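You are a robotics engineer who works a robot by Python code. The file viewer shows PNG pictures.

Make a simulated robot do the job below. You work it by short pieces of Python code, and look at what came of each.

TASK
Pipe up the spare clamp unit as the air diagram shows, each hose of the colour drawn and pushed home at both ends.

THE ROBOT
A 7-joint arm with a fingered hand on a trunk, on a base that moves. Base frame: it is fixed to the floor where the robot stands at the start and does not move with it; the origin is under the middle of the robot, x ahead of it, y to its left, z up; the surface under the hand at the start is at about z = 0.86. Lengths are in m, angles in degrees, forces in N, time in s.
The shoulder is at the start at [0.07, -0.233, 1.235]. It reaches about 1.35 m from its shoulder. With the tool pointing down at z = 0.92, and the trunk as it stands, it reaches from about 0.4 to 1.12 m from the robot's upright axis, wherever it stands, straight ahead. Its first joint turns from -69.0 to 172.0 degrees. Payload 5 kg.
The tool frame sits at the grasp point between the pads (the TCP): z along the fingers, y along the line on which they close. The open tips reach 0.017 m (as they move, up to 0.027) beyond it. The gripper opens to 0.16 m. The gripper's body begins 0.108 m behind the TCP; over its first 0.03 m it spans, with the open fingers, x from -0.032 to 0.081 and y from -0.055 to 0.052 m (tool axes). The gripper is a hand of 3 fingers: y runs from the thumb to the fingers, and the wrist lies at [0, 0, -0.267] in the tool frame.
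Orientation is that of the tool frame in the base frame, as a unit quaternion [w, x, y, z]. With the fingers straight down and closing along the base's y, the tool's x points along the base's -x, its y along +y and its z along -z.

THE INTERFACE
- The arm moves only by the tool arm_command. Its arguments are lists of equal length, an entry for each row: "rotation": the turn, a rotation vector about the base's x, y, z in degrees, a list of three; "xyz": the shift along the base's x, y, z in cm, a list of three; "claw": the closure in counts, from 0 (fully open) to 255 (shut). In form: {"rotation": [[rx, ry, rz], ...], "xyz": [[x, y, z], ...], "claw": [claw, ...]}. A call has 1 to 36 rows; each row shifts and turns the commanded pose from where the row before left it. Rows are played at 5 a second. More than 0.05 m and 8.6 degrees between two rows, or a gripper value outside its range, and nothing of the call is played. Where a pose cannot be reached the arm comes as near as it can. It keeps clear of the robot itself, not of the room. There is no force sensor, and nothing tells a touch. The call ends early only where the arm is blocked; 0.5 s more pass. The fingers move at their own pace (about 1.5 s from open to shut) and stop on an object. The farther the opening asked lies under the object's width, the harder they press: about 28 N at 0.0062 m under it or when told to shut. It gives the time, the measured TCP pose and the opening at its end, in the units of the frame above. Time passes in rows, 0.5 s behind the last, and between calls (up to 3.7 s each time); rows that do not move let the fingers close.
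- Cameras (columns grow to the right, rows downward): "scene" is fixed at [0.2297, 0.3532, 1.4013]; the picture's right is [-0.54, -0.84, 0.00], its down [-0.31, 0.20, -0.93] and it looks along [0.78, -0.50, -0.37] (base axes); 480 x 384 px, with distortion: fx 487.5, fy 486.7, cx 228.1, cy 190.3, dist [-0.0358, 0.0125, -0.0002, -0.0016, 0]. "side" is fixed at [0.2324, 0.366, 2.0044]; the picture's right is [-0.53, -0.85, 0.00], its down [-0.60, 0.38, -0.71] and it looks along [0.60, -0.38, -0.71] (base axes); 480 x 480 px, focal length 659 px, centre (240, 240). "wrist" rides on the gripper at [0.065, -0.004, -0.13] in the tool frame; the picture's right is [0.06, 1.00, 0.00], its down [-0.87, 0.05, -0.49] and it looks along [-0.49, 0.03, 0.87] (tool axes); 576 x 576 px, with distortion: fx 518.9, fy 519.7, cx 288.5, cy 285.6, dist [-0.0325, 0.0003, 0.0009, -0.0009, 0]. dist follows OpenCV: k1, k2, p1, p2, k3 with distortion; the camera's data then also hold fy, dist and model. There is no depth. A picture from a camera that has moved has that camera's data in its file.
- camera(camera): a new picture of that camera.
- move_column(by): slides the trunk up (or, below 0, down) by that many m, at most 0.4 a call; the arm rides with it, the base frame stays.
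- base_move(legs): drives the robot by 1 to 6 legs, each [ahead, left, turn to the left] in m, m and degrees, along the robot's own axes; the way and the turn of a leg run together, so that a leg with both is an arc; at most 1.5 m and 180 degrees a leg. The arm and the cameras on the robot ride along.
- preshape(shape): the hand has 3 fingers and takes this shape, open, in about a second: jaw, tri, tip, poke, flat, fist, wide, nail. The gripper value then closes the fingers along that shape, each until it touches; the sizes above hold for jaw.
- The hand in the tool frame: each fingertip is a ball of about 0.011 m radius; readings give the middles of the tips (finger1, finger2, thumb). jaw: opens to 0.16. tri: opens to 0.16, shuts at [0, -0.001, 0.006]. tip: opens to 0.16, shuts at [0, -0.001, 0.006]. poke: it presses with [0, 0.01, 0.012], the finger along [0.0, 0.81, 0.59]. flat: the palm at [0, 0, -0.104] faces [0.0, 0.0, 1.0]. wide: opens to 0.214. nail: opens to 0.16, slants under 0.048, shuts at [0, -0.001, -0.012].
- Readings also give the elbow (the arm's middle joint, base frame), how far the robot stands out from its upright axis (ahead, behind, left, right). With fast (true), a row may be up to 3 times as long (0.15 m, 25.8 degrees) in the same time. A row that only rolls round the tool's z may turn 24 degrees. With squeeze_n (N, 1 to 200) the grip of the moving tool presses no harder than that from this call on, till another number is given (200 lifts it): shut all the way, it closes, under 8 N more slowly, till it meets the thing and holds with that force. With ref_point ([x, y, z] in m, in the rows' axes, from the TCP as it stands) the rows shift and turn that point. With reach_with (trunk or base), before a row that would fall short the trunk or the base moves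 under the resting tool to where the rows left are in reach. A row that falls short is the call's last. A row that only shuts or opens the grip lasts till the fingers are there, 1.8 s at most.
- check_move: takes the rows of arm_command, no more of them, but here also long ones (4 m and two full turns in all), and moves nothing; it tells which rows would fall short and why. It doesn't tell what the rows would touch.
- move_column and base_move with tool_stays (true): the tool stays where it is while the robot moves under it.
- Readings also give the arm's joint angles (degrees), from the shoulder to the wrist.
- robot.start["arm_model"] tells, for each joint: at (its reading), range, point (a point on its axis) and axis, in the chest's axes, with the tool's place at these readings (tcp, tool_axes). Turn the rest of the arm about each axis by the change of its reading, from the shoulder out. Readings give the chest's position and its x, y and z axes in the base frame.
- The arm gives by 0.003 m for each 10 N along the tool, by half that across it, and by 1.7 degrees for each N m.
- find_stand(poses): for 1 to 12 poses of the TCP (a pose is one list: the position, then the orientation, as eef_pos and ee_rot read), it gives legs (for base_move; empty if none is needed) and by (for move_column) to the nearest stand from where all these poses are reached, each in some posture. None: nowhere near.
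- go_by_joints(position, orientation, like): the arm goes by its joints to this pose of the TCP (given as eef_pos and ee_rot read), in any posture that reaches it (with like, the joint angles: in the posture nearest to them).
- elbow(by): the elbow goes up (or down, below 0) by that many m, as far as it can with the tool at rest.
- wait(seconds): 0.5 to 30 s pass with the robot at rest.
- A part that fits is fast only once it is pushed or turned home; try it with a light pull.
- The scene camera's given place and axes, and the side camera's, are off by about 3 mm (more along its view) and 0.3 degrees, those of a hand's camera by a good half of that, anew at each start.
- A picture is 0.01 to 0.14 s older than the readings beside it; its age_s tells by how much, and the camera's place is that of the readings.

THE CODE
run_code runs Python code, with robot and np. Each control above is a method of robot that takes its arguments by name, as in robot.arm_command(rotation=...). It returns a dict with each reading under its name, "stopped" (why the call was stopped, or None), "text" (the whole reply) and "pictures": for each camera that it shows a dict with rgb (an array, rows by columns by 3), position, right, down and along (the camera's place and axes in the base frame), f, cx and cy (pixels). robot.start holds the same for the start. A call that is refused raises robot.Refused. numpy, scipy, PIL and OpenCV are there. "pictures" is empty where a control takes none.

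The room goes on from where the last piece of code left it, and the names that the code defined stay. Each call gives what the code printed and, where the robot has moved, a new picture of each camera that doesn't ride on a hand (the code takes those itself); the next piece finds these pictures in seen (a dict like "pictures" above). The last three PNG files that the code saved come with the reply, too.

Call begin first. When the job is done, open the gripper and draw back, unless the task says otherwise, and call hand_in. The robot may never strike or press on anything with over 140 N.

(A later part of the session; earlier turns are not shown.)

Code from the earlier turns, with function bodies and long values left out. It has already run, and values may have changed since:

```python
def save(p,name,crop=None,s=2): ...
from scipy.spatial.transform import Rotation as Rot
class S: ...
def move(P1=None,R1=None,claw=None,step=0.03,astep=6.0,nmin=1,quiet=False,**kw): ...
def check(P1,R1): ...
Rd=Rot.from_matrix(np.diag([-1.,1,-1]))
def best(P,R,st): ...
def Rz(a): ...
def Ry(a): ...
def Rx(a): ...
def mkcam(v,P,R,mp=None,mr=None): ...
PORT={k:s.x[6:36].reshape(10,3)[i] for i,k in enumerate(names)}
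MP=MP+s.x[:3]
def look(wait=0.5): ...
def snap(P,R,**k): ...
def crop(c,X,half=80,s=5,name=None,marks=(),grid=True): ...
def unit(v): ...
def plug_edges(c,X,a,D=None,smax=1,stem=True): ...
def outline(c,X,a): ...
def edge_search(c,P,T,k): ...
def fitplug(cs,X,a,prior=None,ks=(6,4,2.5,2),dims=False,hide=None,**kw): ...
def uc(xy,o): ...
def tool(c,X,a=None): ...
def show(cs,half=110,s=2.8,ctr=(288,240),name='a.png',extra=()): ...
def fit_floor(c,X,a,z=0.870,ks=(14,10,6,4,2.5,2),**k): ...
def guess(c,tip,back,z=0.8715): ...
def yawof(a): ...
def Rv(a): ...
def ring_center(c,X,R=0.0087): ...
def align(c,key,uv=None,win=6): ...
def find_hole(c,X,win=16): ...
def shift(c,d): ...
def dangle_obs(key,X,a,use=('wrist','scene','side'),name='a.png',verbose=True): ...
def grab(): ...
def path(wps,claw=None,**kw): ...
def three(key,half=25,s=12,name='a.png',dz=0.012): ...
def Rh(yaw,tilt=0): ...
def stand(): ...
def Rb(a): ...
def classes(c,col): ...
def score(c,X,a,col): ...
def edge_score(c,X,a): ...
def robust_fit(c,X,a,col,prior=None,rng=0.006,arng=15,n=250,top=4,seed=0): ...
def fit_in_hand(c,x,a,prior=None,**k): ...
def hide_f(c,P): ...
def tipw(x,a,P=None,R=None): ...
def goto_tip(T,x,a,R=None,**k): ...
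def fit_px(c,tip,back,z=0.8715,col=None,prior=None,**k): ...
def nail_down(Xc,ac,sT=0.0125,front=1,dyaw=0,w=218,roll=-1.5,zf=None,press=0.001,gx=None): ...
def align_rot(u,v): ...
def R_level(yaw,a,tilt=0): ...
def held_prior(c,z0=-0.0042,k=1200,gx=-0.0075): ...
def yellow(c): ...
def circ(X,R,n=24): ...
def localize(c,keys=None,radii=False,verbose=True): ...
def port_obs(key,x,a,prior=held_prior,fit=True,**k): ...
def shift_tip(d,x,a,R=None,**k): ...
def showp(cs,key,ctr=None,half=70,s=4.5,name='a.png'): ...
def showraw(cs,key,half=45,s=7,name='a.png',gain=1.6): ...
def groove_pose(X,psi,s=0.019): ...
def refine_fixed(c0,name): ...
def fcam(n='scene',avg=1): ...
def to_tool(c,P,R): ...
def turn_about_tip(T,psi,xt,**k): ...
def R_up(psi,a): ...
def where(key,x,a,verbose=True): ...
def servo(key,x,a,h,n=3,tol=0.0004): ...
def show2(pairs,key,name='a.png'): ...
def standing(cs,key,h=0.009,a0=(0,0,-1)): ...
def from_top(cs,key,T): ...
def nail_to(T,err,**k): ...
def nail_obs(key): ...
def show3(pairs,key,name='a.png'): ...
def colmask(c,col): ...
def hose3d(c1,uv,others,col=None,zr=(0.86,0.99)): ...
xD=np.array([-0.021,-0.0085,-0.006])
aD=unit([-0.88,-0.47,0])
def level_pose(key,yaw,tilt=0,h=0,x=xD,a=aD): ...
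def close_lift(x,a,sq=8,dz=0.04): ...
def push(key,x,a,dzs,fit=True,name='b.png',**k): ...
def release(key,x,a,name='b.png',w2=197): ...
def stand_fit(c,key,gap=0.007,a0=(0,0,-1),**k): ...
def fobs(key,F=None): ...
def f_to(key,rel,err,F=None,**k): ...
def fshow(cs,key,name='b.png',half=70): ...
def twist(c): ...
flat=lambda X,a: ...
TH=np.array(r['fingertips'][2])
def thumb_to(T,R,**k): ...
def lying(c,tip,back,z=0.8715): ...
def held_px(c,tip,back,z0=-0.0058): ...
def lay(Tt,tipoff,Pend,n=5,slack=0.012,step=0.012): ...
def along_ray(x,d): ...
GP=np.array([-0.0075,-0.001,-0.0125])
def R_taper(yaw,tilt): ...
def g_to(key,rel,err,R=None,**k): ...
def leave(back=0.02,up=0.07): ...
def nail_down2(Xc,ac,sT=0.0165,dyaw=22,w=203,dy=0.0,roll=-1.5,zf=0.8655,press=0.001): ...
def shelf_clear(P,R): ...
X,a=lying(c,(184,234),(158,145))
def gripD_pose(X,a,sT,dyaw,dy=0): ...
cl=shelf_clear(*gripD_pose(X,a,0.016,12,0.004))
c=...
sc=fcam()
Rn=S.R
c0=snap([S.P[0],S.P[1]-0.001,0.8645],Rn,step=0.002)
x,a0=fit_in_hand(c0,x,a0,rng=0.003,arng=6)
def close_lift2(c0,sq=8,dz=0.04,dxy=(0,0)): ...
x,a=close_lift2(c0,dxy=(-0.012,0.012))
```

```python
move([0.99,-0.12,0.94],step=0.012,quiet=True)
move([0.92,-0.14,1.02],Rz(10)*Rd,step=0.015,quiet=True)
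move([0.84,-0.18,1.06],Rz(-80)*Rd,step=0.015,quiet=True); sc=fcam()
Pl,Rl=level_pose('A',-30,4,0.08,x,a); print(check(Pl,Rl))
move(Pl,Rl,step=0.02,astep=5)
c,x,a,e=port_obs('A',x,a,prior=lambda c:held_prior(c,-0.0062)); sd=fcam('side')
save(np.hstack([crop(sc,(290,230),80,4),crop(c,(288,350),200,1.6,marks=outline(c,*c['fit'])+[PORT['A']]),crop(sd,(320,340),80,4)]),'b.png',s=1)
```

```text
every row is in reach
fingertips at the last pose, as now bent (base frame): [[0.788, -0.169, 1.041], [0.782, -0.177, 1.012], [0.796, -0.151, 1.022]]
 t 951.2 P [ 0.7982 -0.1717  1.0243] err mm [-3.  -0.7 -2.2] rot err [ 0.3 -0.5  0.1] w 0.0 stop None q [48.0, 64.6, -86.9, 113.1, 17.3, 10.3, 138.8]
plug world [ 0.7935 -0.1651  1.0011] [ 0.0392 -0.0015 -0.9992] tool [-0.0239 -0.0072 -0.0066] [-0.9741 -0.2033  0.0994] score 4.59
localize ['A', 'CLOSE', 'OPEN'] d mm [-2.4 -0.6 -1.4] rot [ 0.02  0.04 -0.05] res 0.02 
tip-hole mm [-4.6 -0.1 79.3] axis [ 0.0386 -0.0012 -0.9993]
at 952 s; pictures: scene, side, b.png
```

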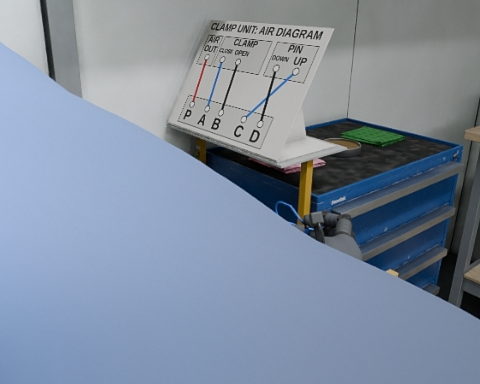

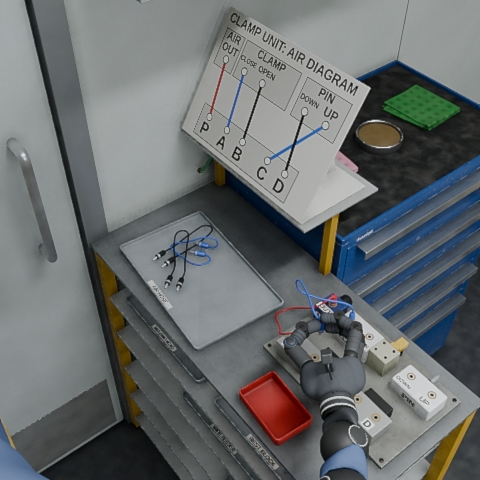

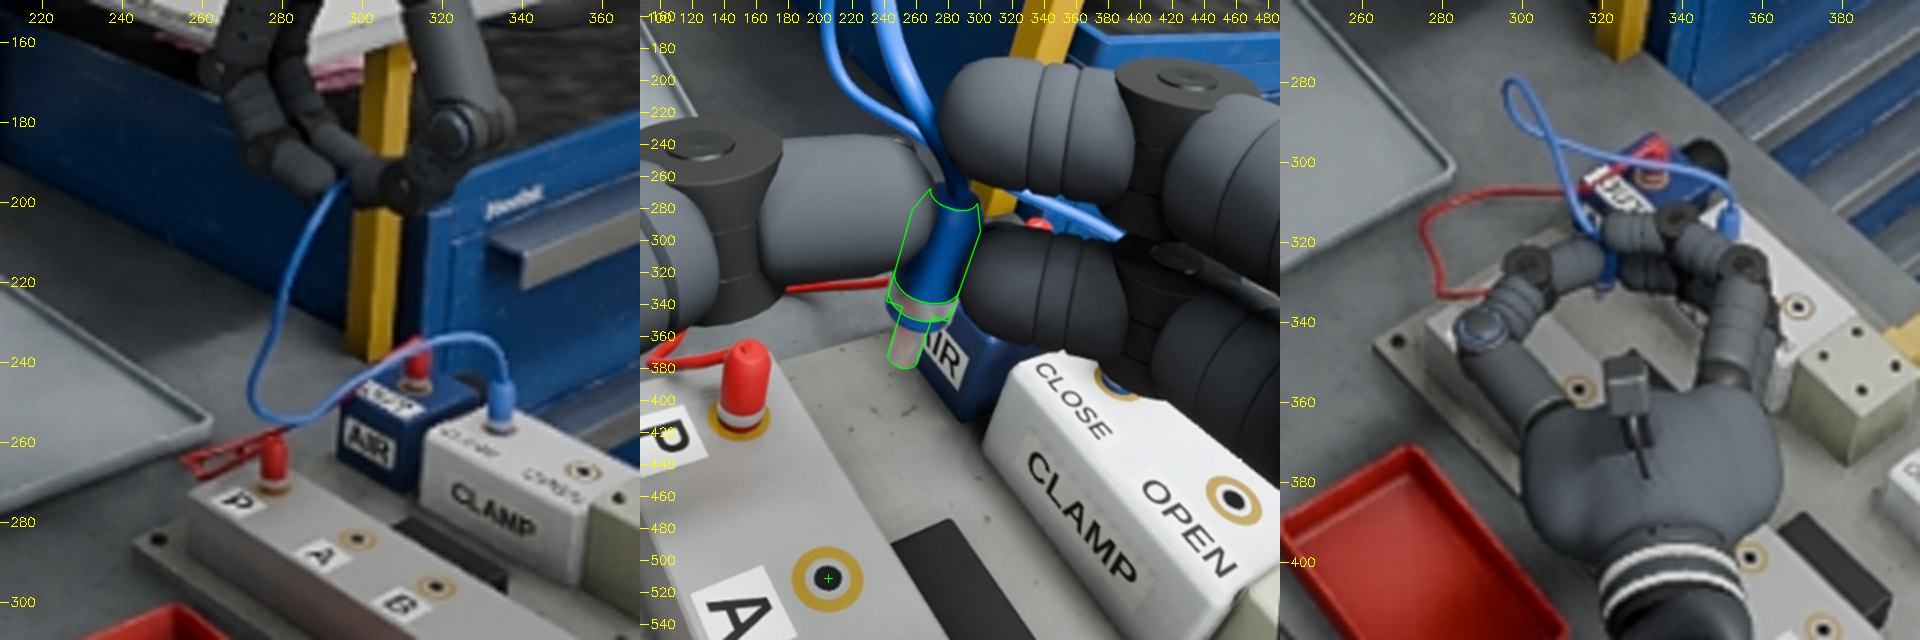

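```python
def set_depth(x,a,z=-0.0065,xs=-0.0165):
    g=x-a*((x[0]-xs)/a[0]); r=unit(x-MP); d=(z-g[2])/(r[2]-r[0]*a[2]/a[0]); print('depth shift mm',round(d*1e3,1)); return x+r*d
move(S.P+np.array([0,0,0.018])-e,step=0.01,quiet=True)
c,x,a,e=port_obs('A',x,a,prior=lambda c:held_prior(c,-0.0066)); x=set_depth(x,a)
c2,e=servo('A',x,a,0.002)
cs=push('A',x,a,[0.0,0.002,0.002,0.002])
```

```text
plug world [ 0.7993 -0.166   0.9385] [ 0.0318  0.0046 -0.9995] tool [-0.0249 -0.0073 -0.0053] [-0.9746 -0.2047  0.091 ] score 4.52
localize ['A', 'B'] d mm [-1.3 -0.3 -2.4] rot [ 0.02 -0.02 -0.28] res 0.1 
tip-hole mm [ 1.9 -1.  15.8] axis [ 0.0321  0.0047 -0.9995]
depth shift mm -0.6
localize ['A', 'B'] d mm [-1.3 -0.3 -2.4] rot [ 0.02 -0.02 -0.28] res 0.12 
  tip-hole mm [ 1.6 -0.6 16.2] axis [ 0.0321  0.0047 -0.9995] tips [ 0.0155  0.0065 -0.0122 -0.0149  0.0099 -0.0105  0.     -0.0163 -0.0128]
localize ['A', 'B'] d mm [-1.9 -0.6 -2.2] rot [ 0.02 -0.01 -0.17] res 0.03 
  tip-hole mm [-0.4 -0.2  1.4] axis [ 0.0321  0.0044 -0.9995] tips [ 0.0155  0.0065 -0.0122 -0.0149  0.0099 -0.0105  0.     -0.0163 -0.0128]
localize ['A', 'B'] d mm [-1.6 -0.8 -2. ] rot [ 0.01 -0.02 -0.26] res 0.02 
  tip-hole mm [ 0.4 -0.6  2.6] axis [ 0.0322  0.0047 -0.9995] tips [ 0.0155  0.0065 -0.0122 -0.0149  0.0099 -0.0105  0.     -0.0163 -0.0128]
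localize ['A', 'B'] d mm [-1.4 -0.2 -2.4] rot [ 0.03 -0.02 -0.15] res 0.1 
  tip-hole mm [-0.3  0.6  2. ] axis [ 0.032   0.0042 -0.9995] tips [ 0.0155  0.0065 -0.0122 -0.0149  0.0099 -0.0105  0.     -0.0163 -0.0128]
rigid tip-hole [-0.2  0.6  1.9] lag [-3.6 -1.5 -3.8] rot [ 0.1 -0.3 -0.1] tips [ 15.5   6.5 -12.2 -14.9   9.9 -10.5   0.  -16.3 -12.8] ['A', 'B']
rigid tip-hole [-0.2  1.3  0.6] lag [-3.5 -0.8 -3.1] rot [ 0.1 -0.3 -0.1] tips [ 15.5   6.5 -12.2 -14.9   9.9 -10.5   0.  -16.3 -12.8] ['A', 'B']
rigid tip-hole [-1.   1.  -1.4] lag [-4.3 -1.  -3. ] rot [ 0.1 -0.3 -0. ] tips [ 15.5   6.5 -12.2 -14.9   9.9 -10.5   0.  -16.3 -12.8] ['A', 'B']
rigid tip-hole [-0.3  1.4 -2.6] lag [-3.7 -0.6 -2.3] rot [ 0.2 -0.3 -0. ] tips [ 15.5   6.5 -12.2 -14.9   9.9 -10.5   0.  -16.3 -12.8] ['A', 'B']
at 962 s; pictures: scene, side, b.png
```

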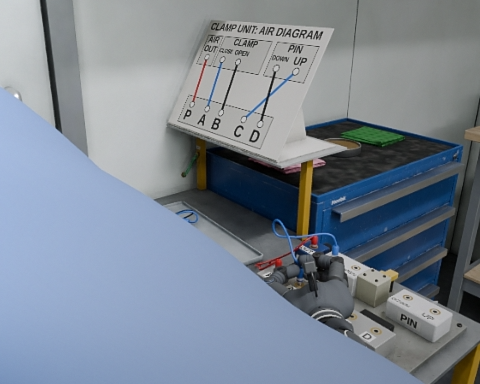

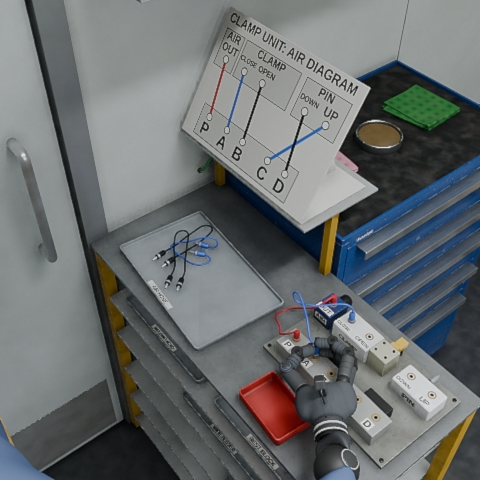

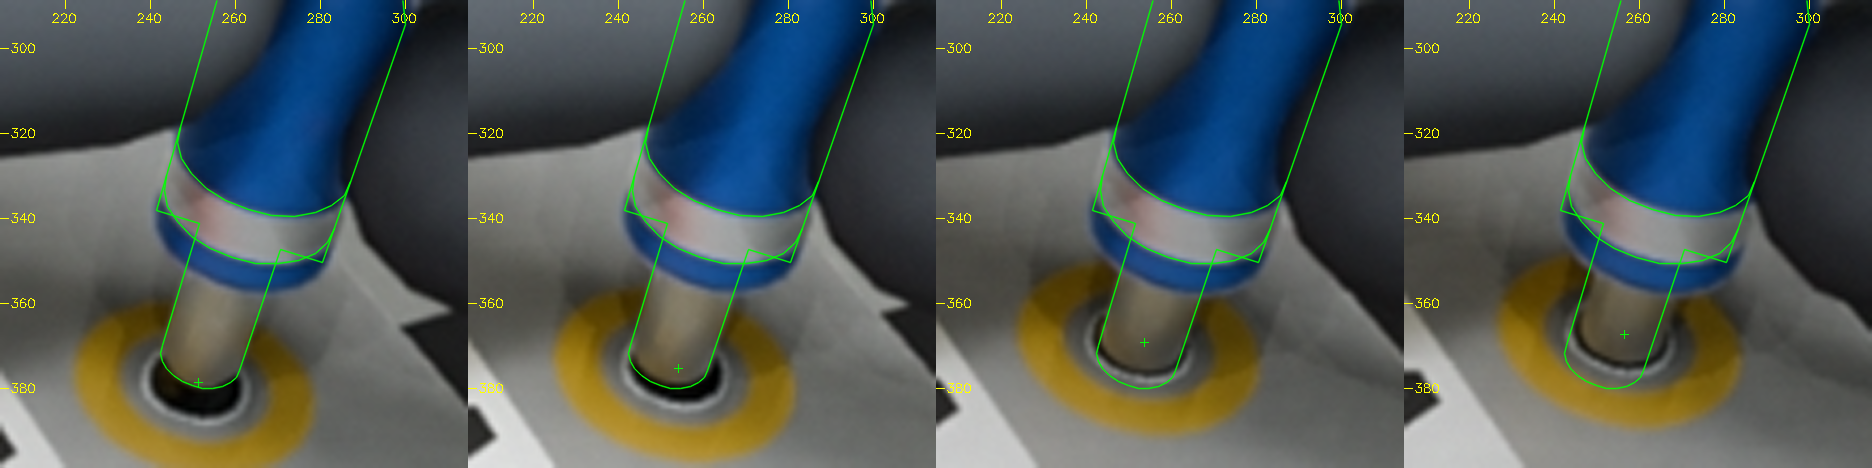

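```python
cs=push('A',x,a,[[0.0003,-0.0008,-0.0025],0.0025,0.0025,0.0025],squeeze_n=14)
```

```text
rigid tip-hole [ 0.2  0.1 -4.6] lag [-3.5 -1.1 -1.8] rot [ 0.1 -0.3 -0. ] tips [ 15.5   6.5 -12.2 -14.9   9.9 -10.5   0.  -16.3 -12.8] ['A', 'B']
rigid tip-hole [-0.6  0.3 -6.7] lag [-4.2 -0.9 -1.4] rot [ 0.1 -0.3  0.1] tips [ 15.5   6.5 -12.2 -14.9   9.9 -10.5   0.  -16.3 -12.8] ['A', 'B']
rigid tip-hole [-0.6  0.2 -7.6] lag [-4.3 -1.   0.2] rot [ 0.1 -0.3  0. ] tips [ 15.3   4.5 -11.8 -14.9   9.9 -10.5   0.6 -15.2 -13.2] ['A', 'B']
rigid tip-hole [-0.2  0.1 -8.3] lag [-3.9 -1.2  2. ] rot [ 0.1 -0.4 -0. ] tips [ 15.3   4.5 -11.8 -14.9   9.9 -10.5   0.4 -13.7 -13.2] ['A', 'B']
at 967 s; pictures: scene, side, b.png
```

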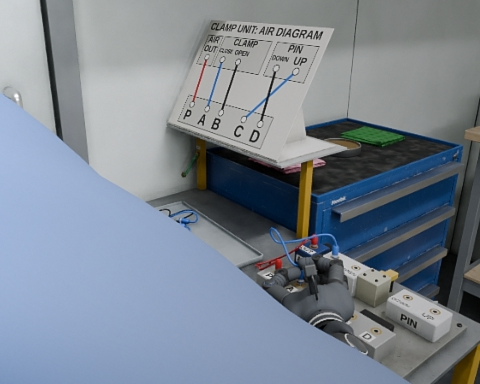

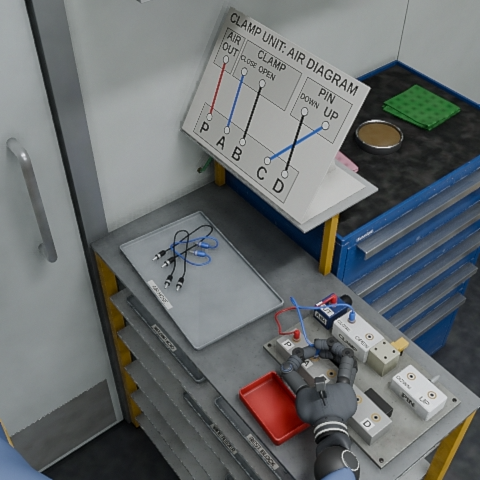

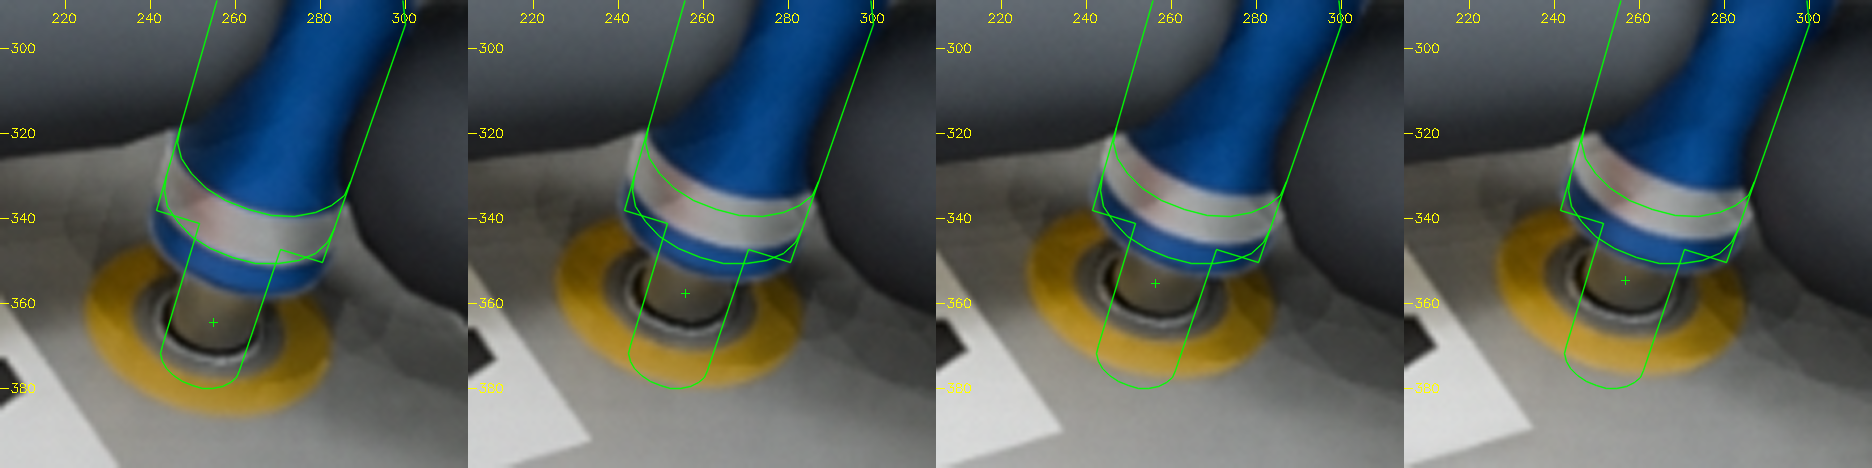

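```python
cs=push('A',x,a,[0.0025,0.002,0.002])
```

```text
rigid tip-hole [-0.7  0.2 -9.9] lag [-4.4 -1.   2.9] rot [ 0.1 -0.4 -0. ] tips [ 15.3   4.5 -11.8 -14.9   9.9 -10.5   0.4 -13.7 -13.2] ['A', 'B']
rigid tip-hole [ -0.4  -0.2 -11.5] lag [-4.1 -1.3  3.3] rot [ 0.  -0.3  0. ] tips [ 15.3   4.5 -11.8 -14.9   9.9 -10.5   0.4 -13.7 -13.2] ['A', 'B']
rigid tip-hole [ -0.2  -0.4 -12.8] lag [-3.8 -1.6  4.1] rot [-0.  -0.3  0.1] tips [ 15.3   4.5 -11.8 -14.9   9.9 -10.5   0.4 -13.7 -13.2] ['B']
at 971 s; pictures: scene, side, b.png
```

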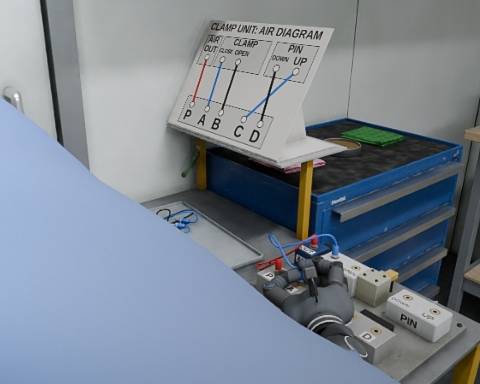

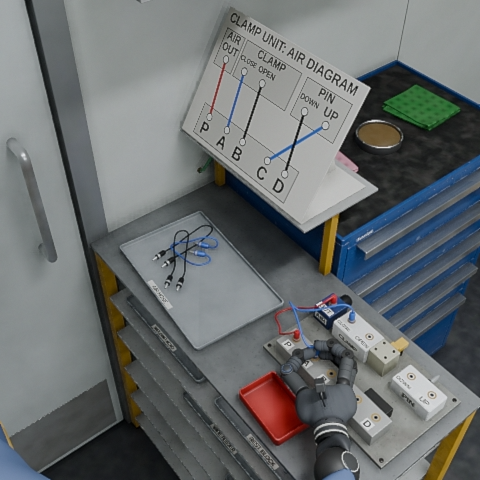

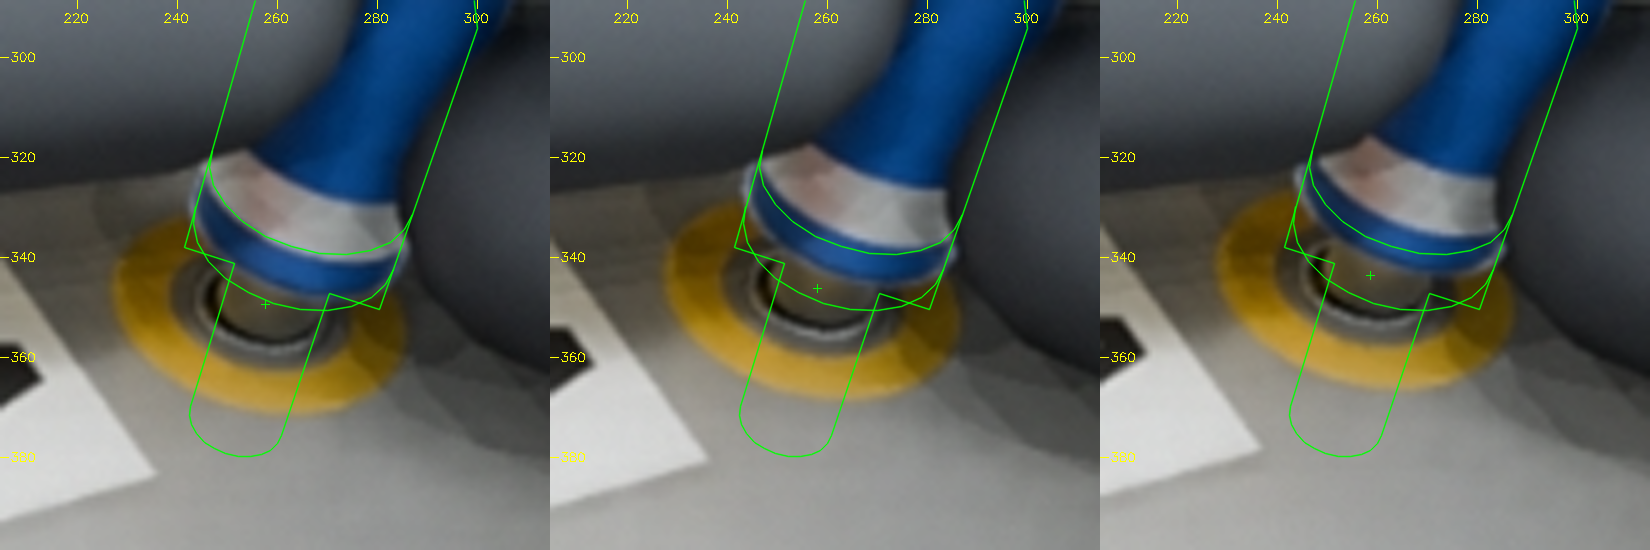

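```python
move(S.P+[0,0,0.006],step=0.002,quiet=True)
cs=release('A',x,a,name='a.png')
def taper_ready(key,yaw,tilt,err,off=(0,0,0)):
    Rt=R_taper(yaw,tilt); off=np.array(off,float)
    move(S.P+[0,0,0.006],step=0.003,quiet=True)
    g_to(key,off+[0,0,38],err,Rt,step=0.004,astep=3); c1=fobs(key,GP); err=c1['P']-S.P
    g_to(key,off+[0,0,33.5],err,claw=222,step=0.003); robot.wait(seconds=1); c2=fobs(key,GP)
    fshow([c1,c2],key,half=100); return (c1['P']-c1['Pc']+c2['P']-c2['Pc'])/2
err=taper_ready('A',-30,4,cs[1]['P']-S.P)
```

```text
[ 14.4  18.2 -12.2 -14.4  18.1 -11.9  -0.2 -19.5 -13.5]
[ 13.9  27.6 -11.9 -14.6  27.8 -12.   -0.4 -31.4 -12. ]
pad rel port [-0.6 -0.8 39.5] lag [-4.  -1.5 -1.4] f2 [-15.   28.3 -11.9] ['A', 'B', 'OPEN', 'OUT']
pad rel port [-0.   0.8 32.2] lag [-4.1 -0.7 -2.7] f2 [-15.3  21.2 -12. ] ['A', 'B']
at 981 s; pictures: scene, side, a.png, b.png
```

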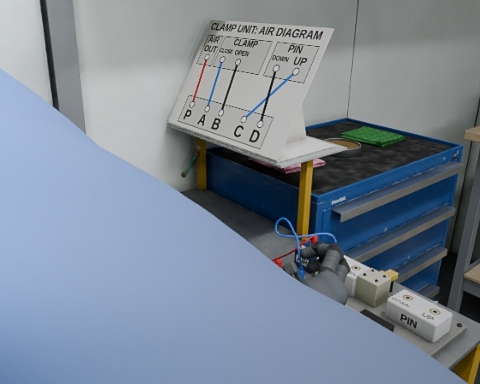

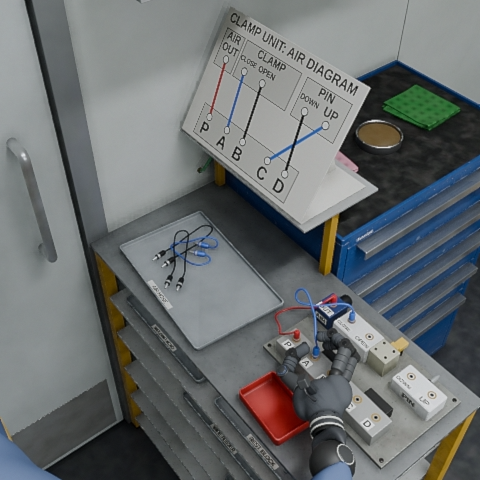

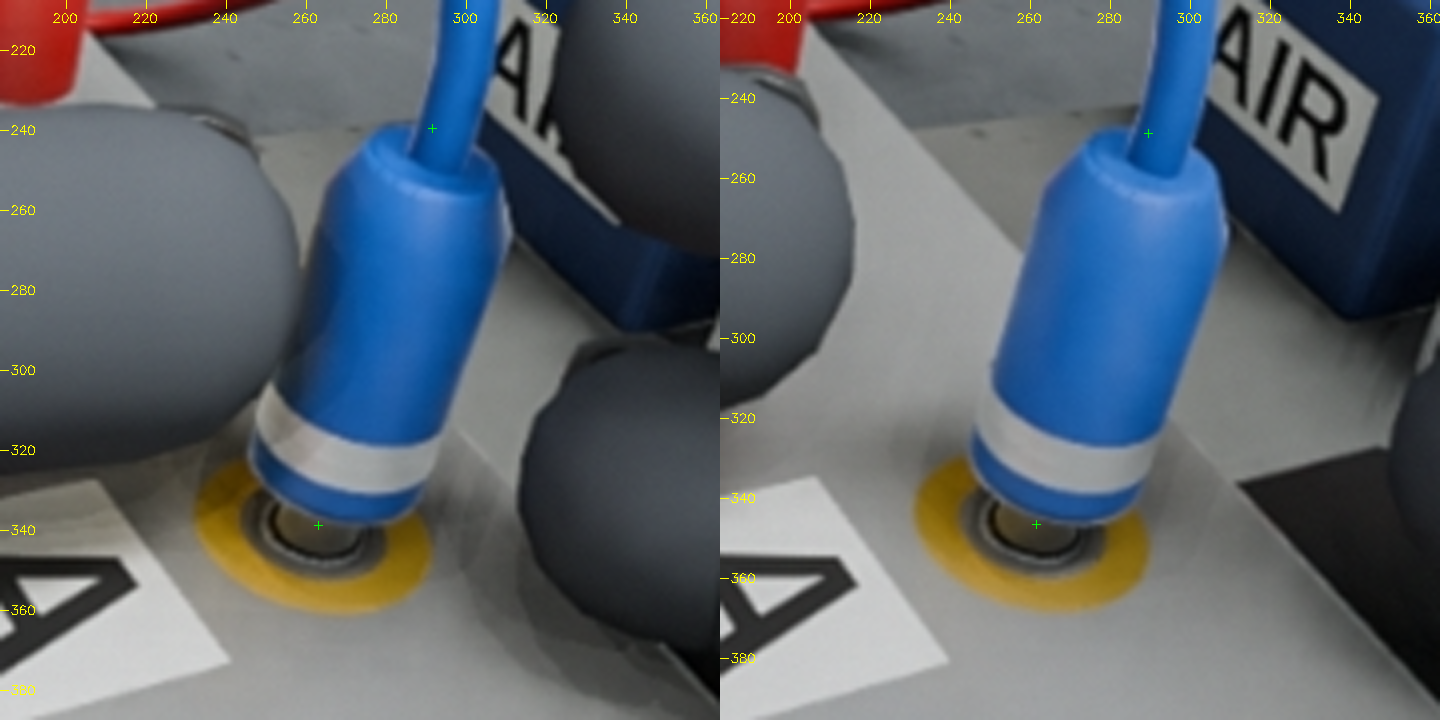

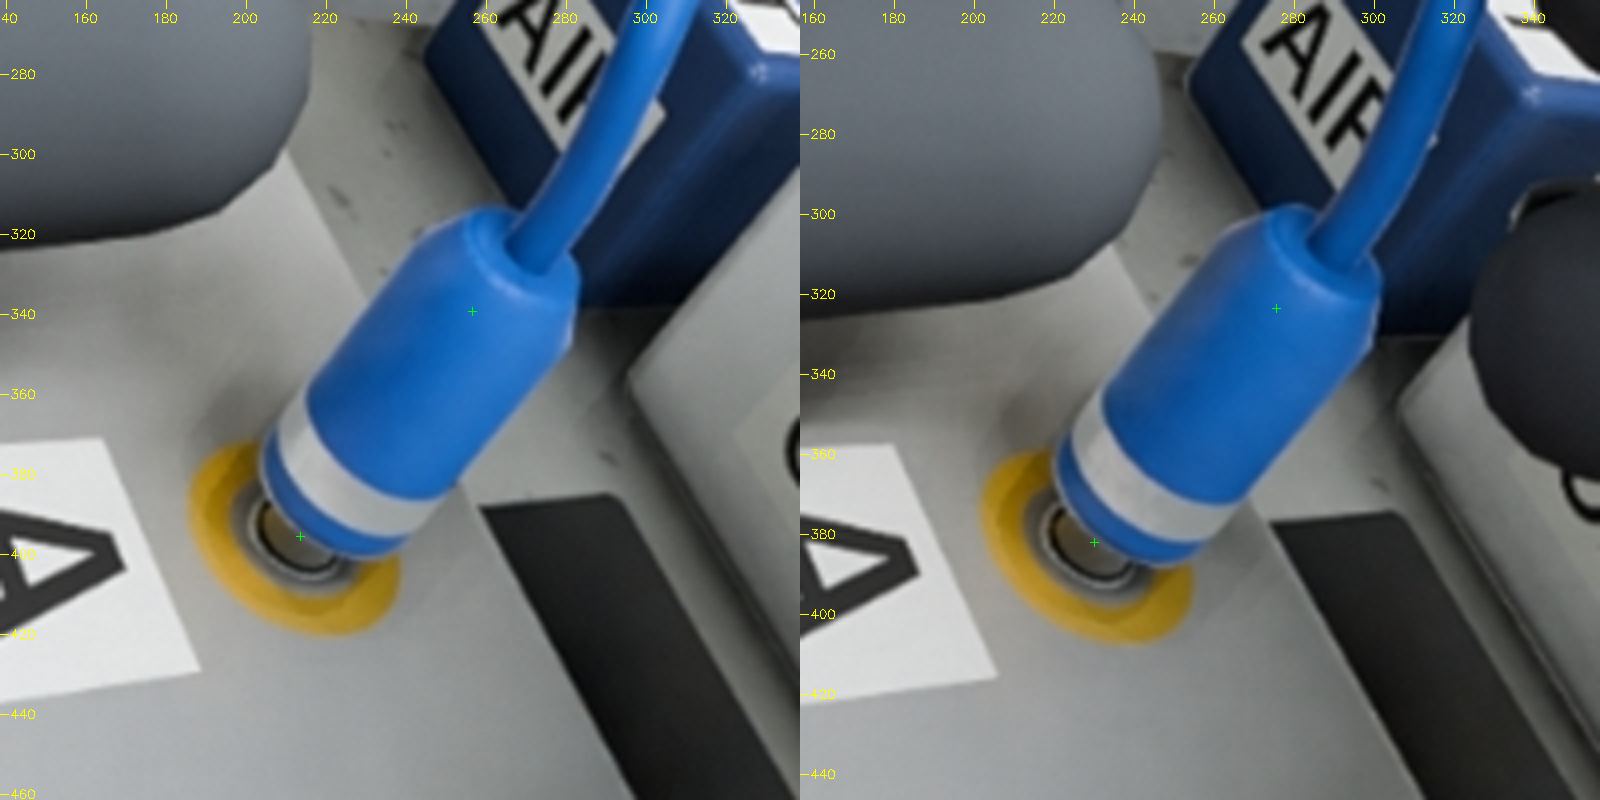

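```python
def taper_push(key,err,zs=(29,26,23.5,21,19),z0=33,off=(0,0,0),sq=14):
    g_to(key,np.array(off,float)+[0,0,z0],err,step=0.003)
    move(claw=252,quiet=True,squeeze_n=sq); robot.wait(seconds=1); cs=[fobs(key,GP)]
    for z in zs:
        g_to(key,[0,0,z],err,step=0.0015); cs.append(fobs(key,GP))
    fshow(cs[:1]+cs[-3:],key); return cs
cs=taper_push('A',err)
```

```text
pad rel port [ 0.5  0.2 32.1] lag [-3.6 -1.  -2.9] f2 [-15.2  11.2 -11.1] ['A', 'B']
pad rel port [ 0.5 -0.4 30.5] lag [-3.5 -1.6 -0.5] f2 [-14.2  12.1 -11.9] ['A', 'B']
pad rel port [ 0.6 -0.5 28.9] lag [-3.4 -1.7  0.9] f2 [-14.2  12.1 -11.9] ['A', 'B']
pad rel port [ 0.4 -0.3 26.8] lag [-3.7 -1.5  1.3] f2 [-14.2  12.1 -11.9] ['A', 'B']
pad rel port [ 1.  -0.5 24.6] lag [-3.1 -1.7  1.6] f2 [-14.2  12.1 -11.9] ['A', 'B']
pad rel port [ 1.2 -0.3 24.1] lag [-2.9 -1.5  3.1] f2 [-14.2  12.1 -11.9] ['A', 'B']
at 991 s; pictures: scene, side, b.png
```

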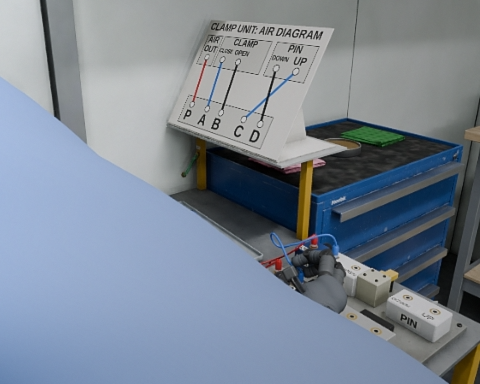

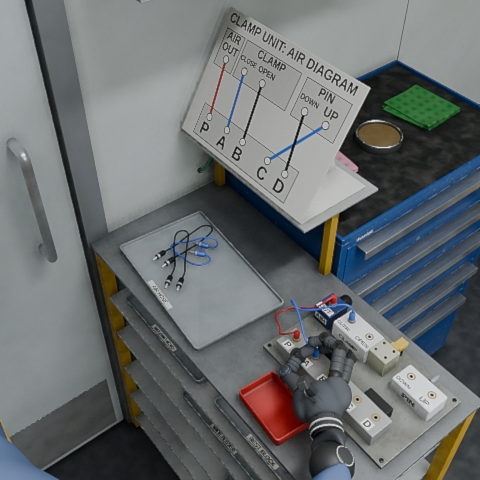

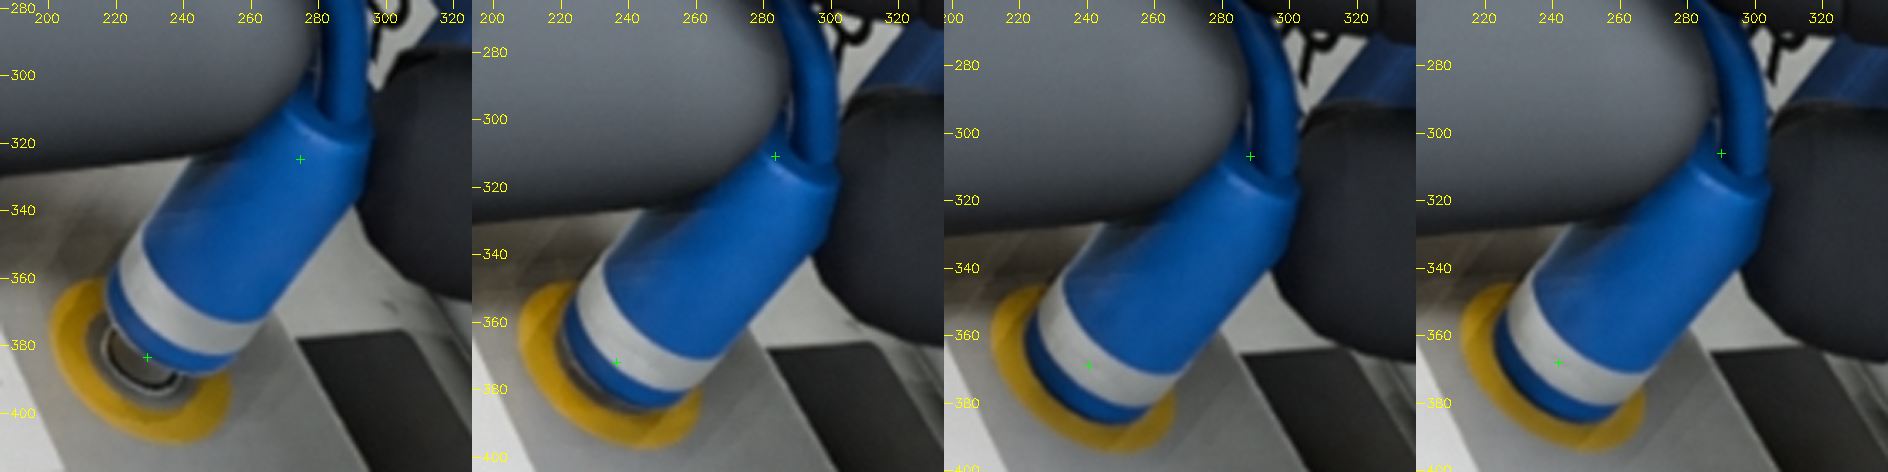

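```python
def pull_test(key,err,h=21.5):
    g_to(key,[0,0,25],err,step=0.003)
    move(claw=226,quiet=True); robot.wait(seconds=1)
    g_to(key,[0,0,h],err,step=0.003)
    move(claw=247,quiet=True,squeeze_n=8); robot.wait(seconds=1.2); c1=fobs(key,GP)
    g_to(key,[0,0,h+3],err,step=0.001); c2=fobs(key,GP)
    g_to(key,[0,0,h+0.5],err,step=0.002)
    move(claw=226,quiet=True); robot.wait(seconds=0.8)
    g_to(key,[0,0,32],err,claw=200,step=0.004); robot.wait(seconds=0.8); c3=fobs(key,GP); stand_fit(c3,key,0.0005)
    fshow([c1,c2,c3],key,half=80)
pull_test('A',err)
```

```text
pad rel port [ 1.1  0.3 22.8] lag [-3.  -1.  -0.7] f2 [-15.3  13.6 -11.8] ['A', 'B']
pad rel port [ 0.2 -0.1 23.6] lag [-3.9 -1.4 -2.9] f2 [-15.3  13.6 -11.8] ['A', 'B']
pad rel port [ 0.6  0.  31.4] lag [-3.5 -1.2 -2.7] f2 [-15.   27.  -11.8] ['A', 'B']
A gap mm -0.0 top rel [-1.1  0.7 26. ] lean 1.7 score 5.11
at 1004 s; pictures: scene, side, b.png
```

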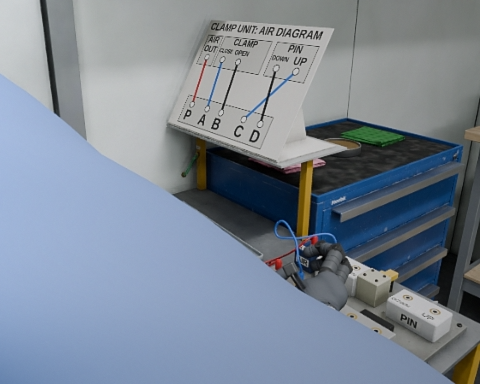

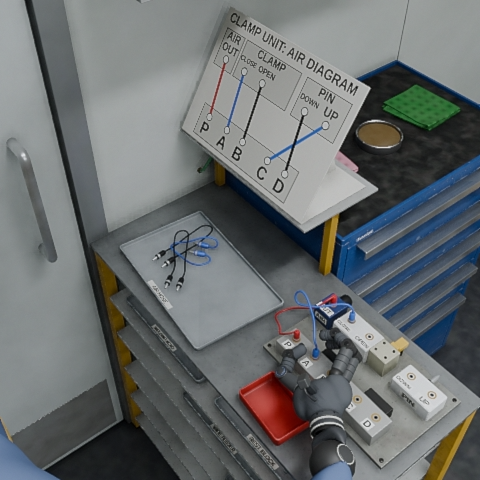

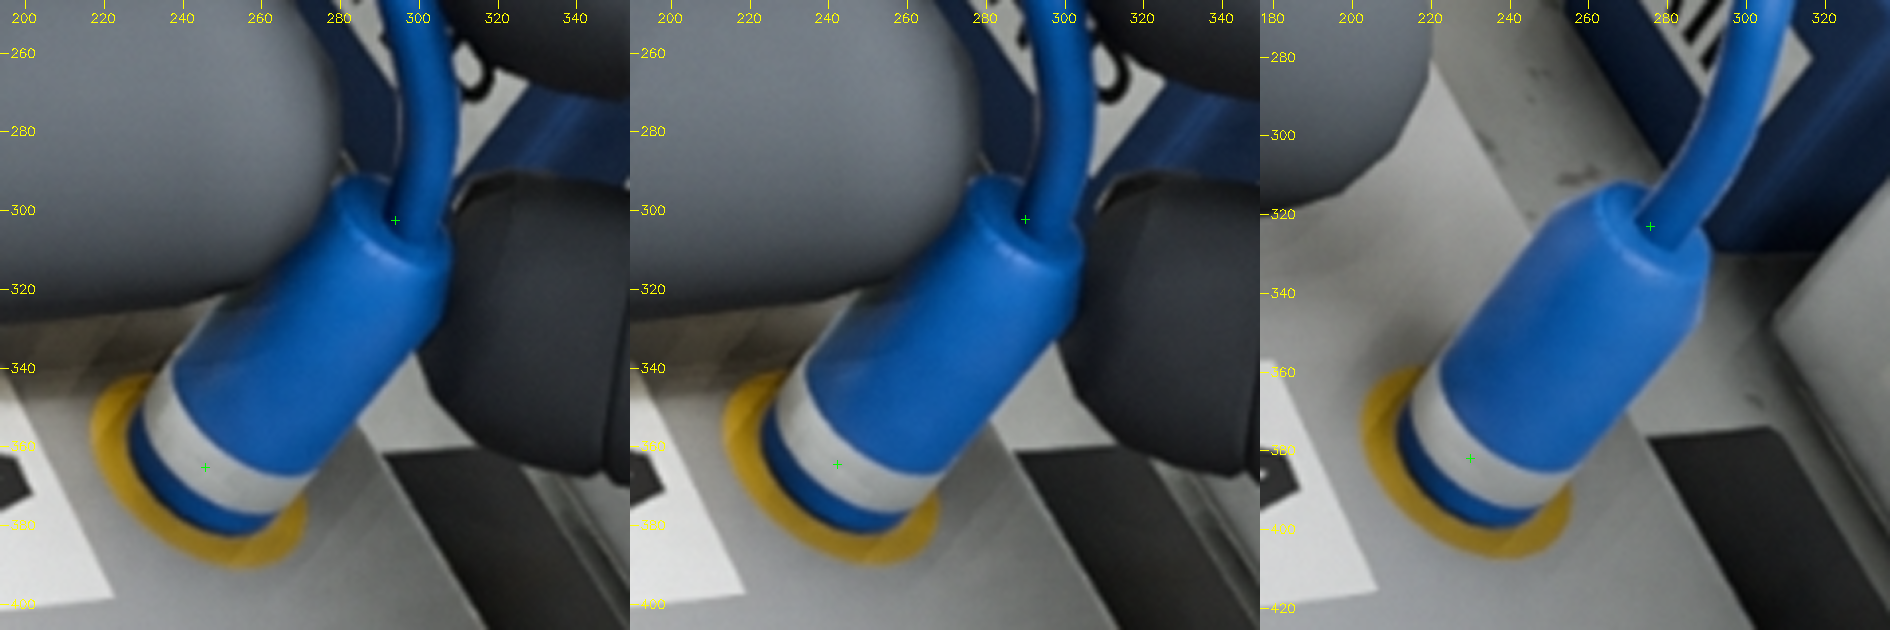

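```python
leave(back=0.035,up=0.12)
move([0.86,-0.07,1.10],Rz(-80)*Rd,step=0.02,claw=120,quiet=True); sc=fcam()
move([1.05,-0.05,1.05],Rz(0)*Rd,quiet=True)
c1=snap([1.15,-0.07,0.98],Rz(0)*Rd,quiet=True)
save(np.hstack([crop(c1,(288,288),288,1.6667),crop(sc,(310,250),80,6)]),'a.png',s=1)
```

```text
at 1018 s; pictures: scene, side, a.png
```

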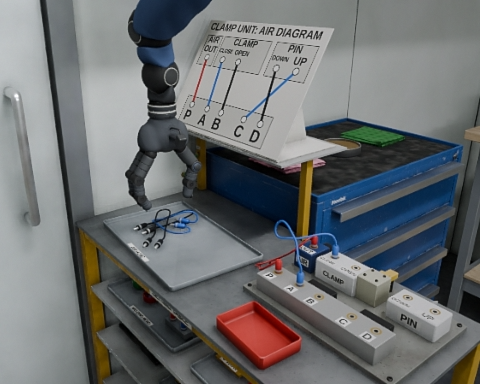

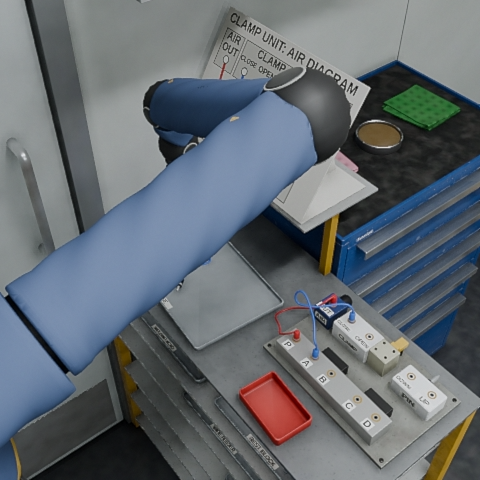

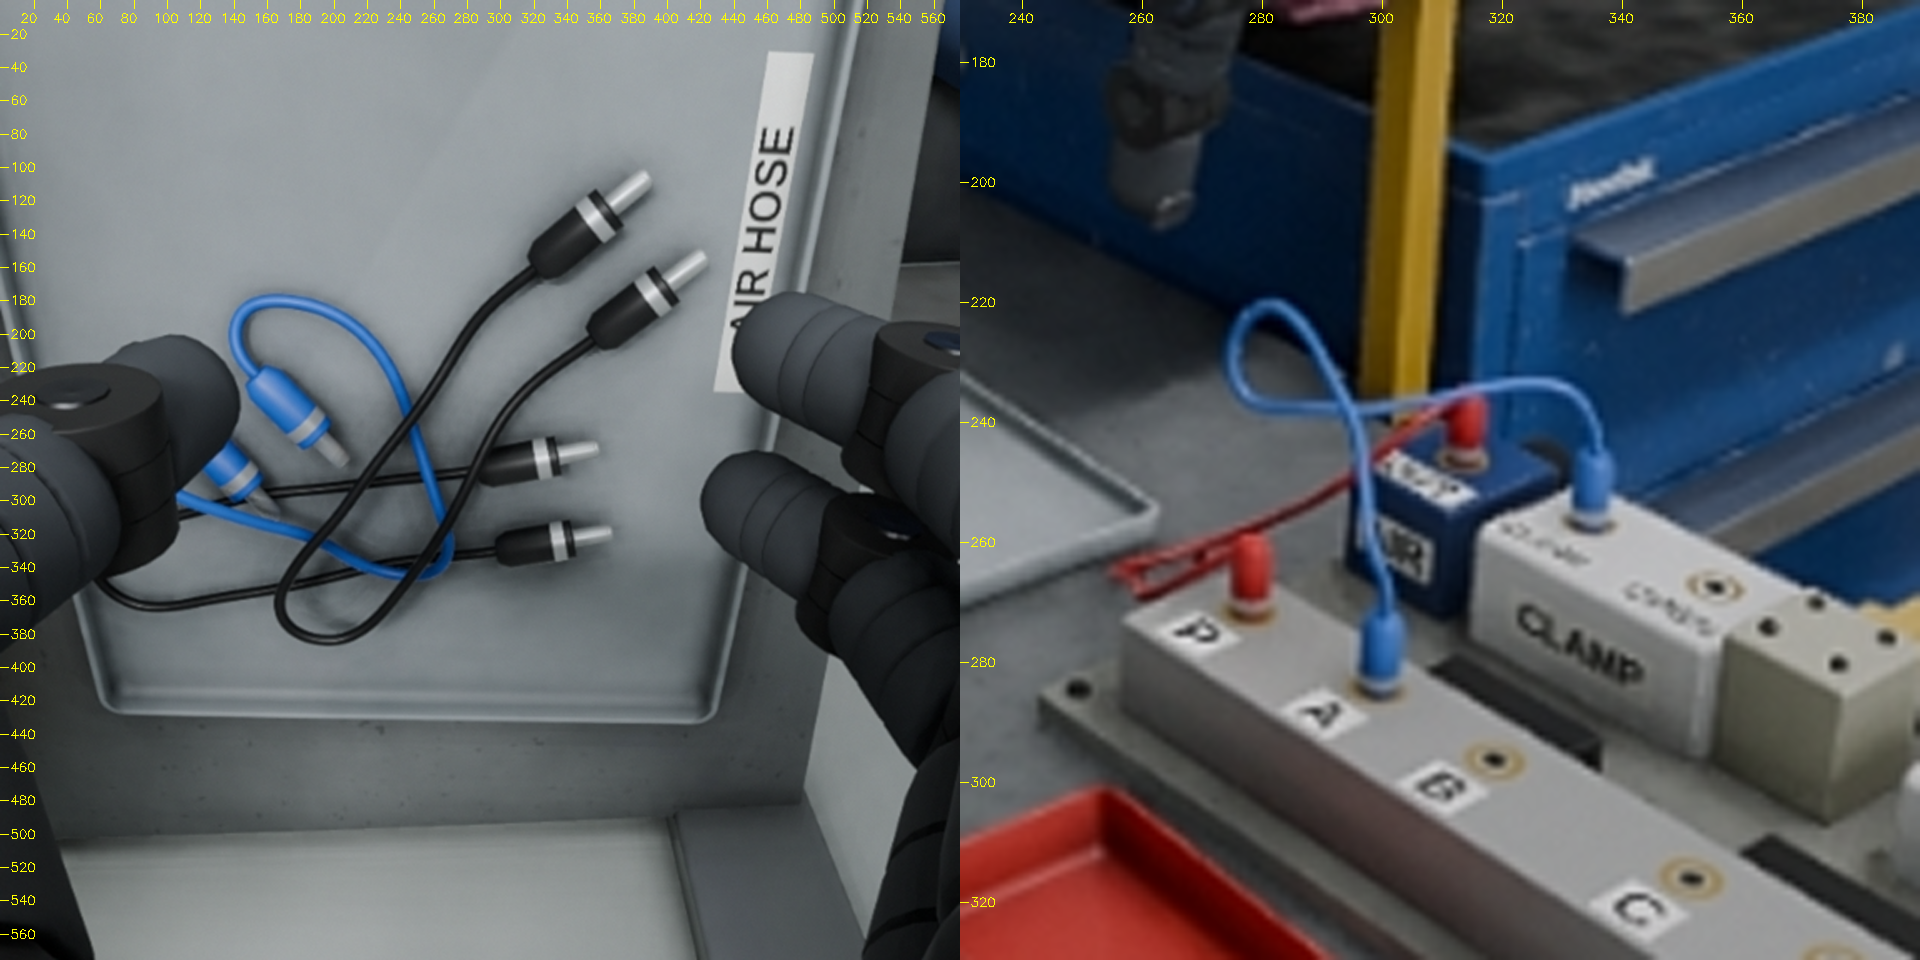

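```python
S.col='black'
X1,a1=lying(c1,(388,105),(320,159)); X2,a2=lying(c1,(422,153),(355,202))
M=(X1-0.014*a1+X2-0.014*a2)/2; d=unit(X1-X2); print(M,d,np.linalg.norm(X1-X2))
d=unit([-a1[1],a1[0],0]); print(d)
M[2]=0.8795
move([1.15,-0.03,0.98],Rz(-46)*Rd,quiet=True)
robot.preshape(shape='jaw'); S.claw=0
Rp=Rz(-46)*Rd*Rx(-10); print(shelf_clear(M-Rp.apply(TH),Rp))
thumb_to(M+[0,0,0.06],Rp,quiet=True); thumb_to(M+[0,0,0.018],Rp,step=0.012,quiet=True)
ims=[crop(fcam(),(160,240),40,6)]
thumb_to(M,Rp,step=0.005,quiet=True); ims.append(crop(fcam(),(160,240),40,6))
for k in (0.03,0.06):
    thumb_to(M+d*k,Rp,step=0.005,quiet=True); ims.append(crop(fcam(),(170,240),40,6))
save(np.hstack(ims),'b.png',s=1)
```

```text
plug [ 1.1331 -0.0368  0.8715] [-0.6832  0.7299 -0.0229] yaw 133.1 score 4.96
plug [ 1.1532 -0.018   0.8715] [-0.6734  0.739  -0.0178] yaw 132.3 score 5.05
[ 1.1527 -0.0376  0.8715] [-0.7291 -0.6844  0.    ] 0.027527281683651542
[-0.7301 -0.6833  0.    ]
0.17
at 1029 s; pictures: scene, side, b.png
```

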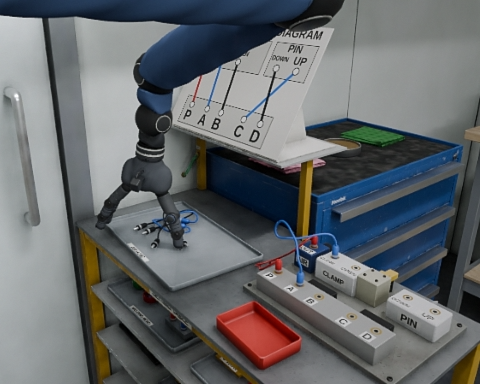

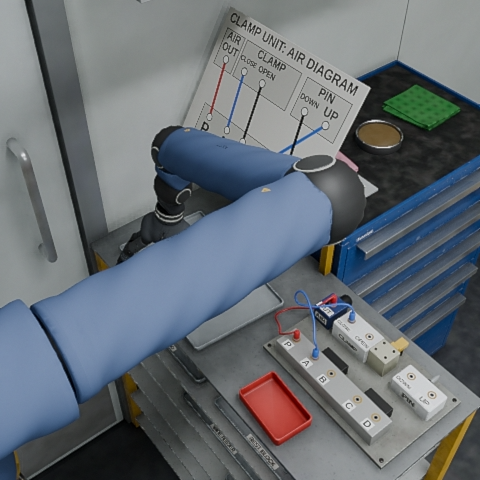

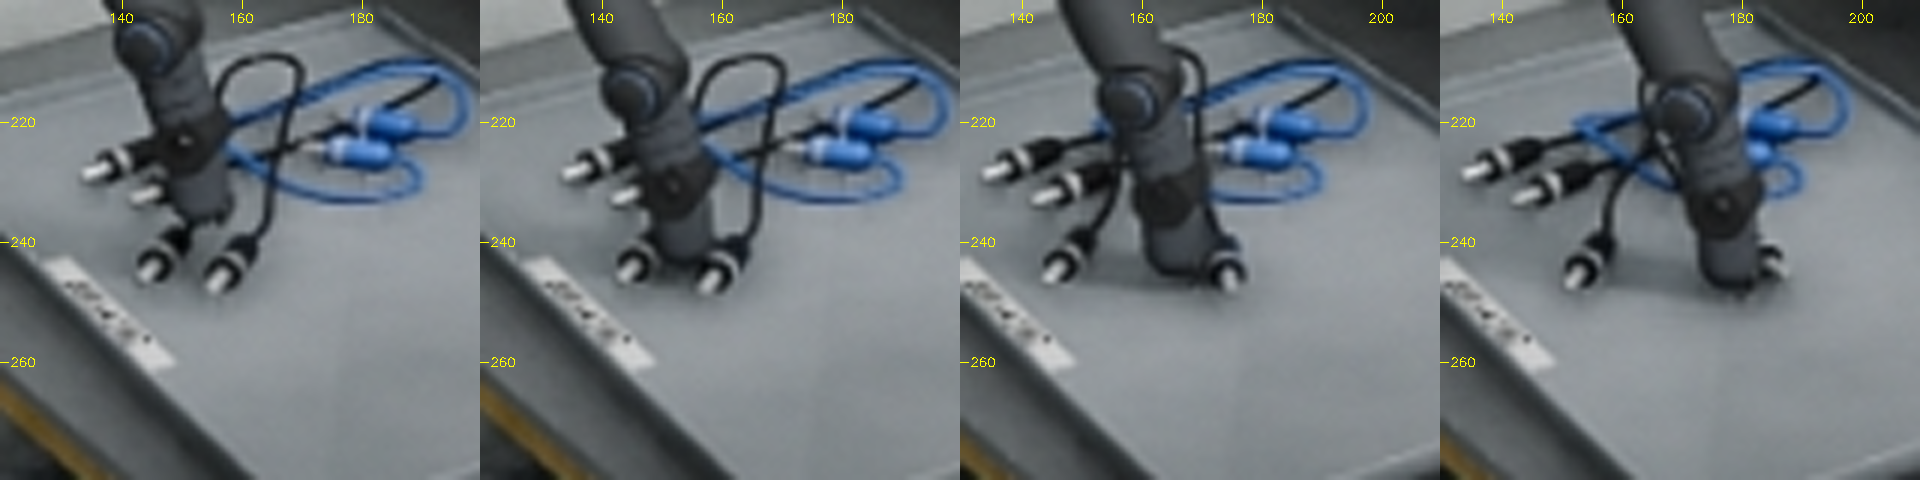

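```python
thumb_to(M+d*0.057+[0,0,0.07],Rp,step=0.01,quiet=True)
move([1.11,-0.07,0.98],Rz(0)*Rd,quiet=True)
robot.preshape(shape='nail'); S.claw=0; move(claw=100,quiet=True); c=look(1.2)
crop(c,(288,230),220,2.2,'b.png')
```

```text
at 1039 s; pictures: scene, side, b.png
```

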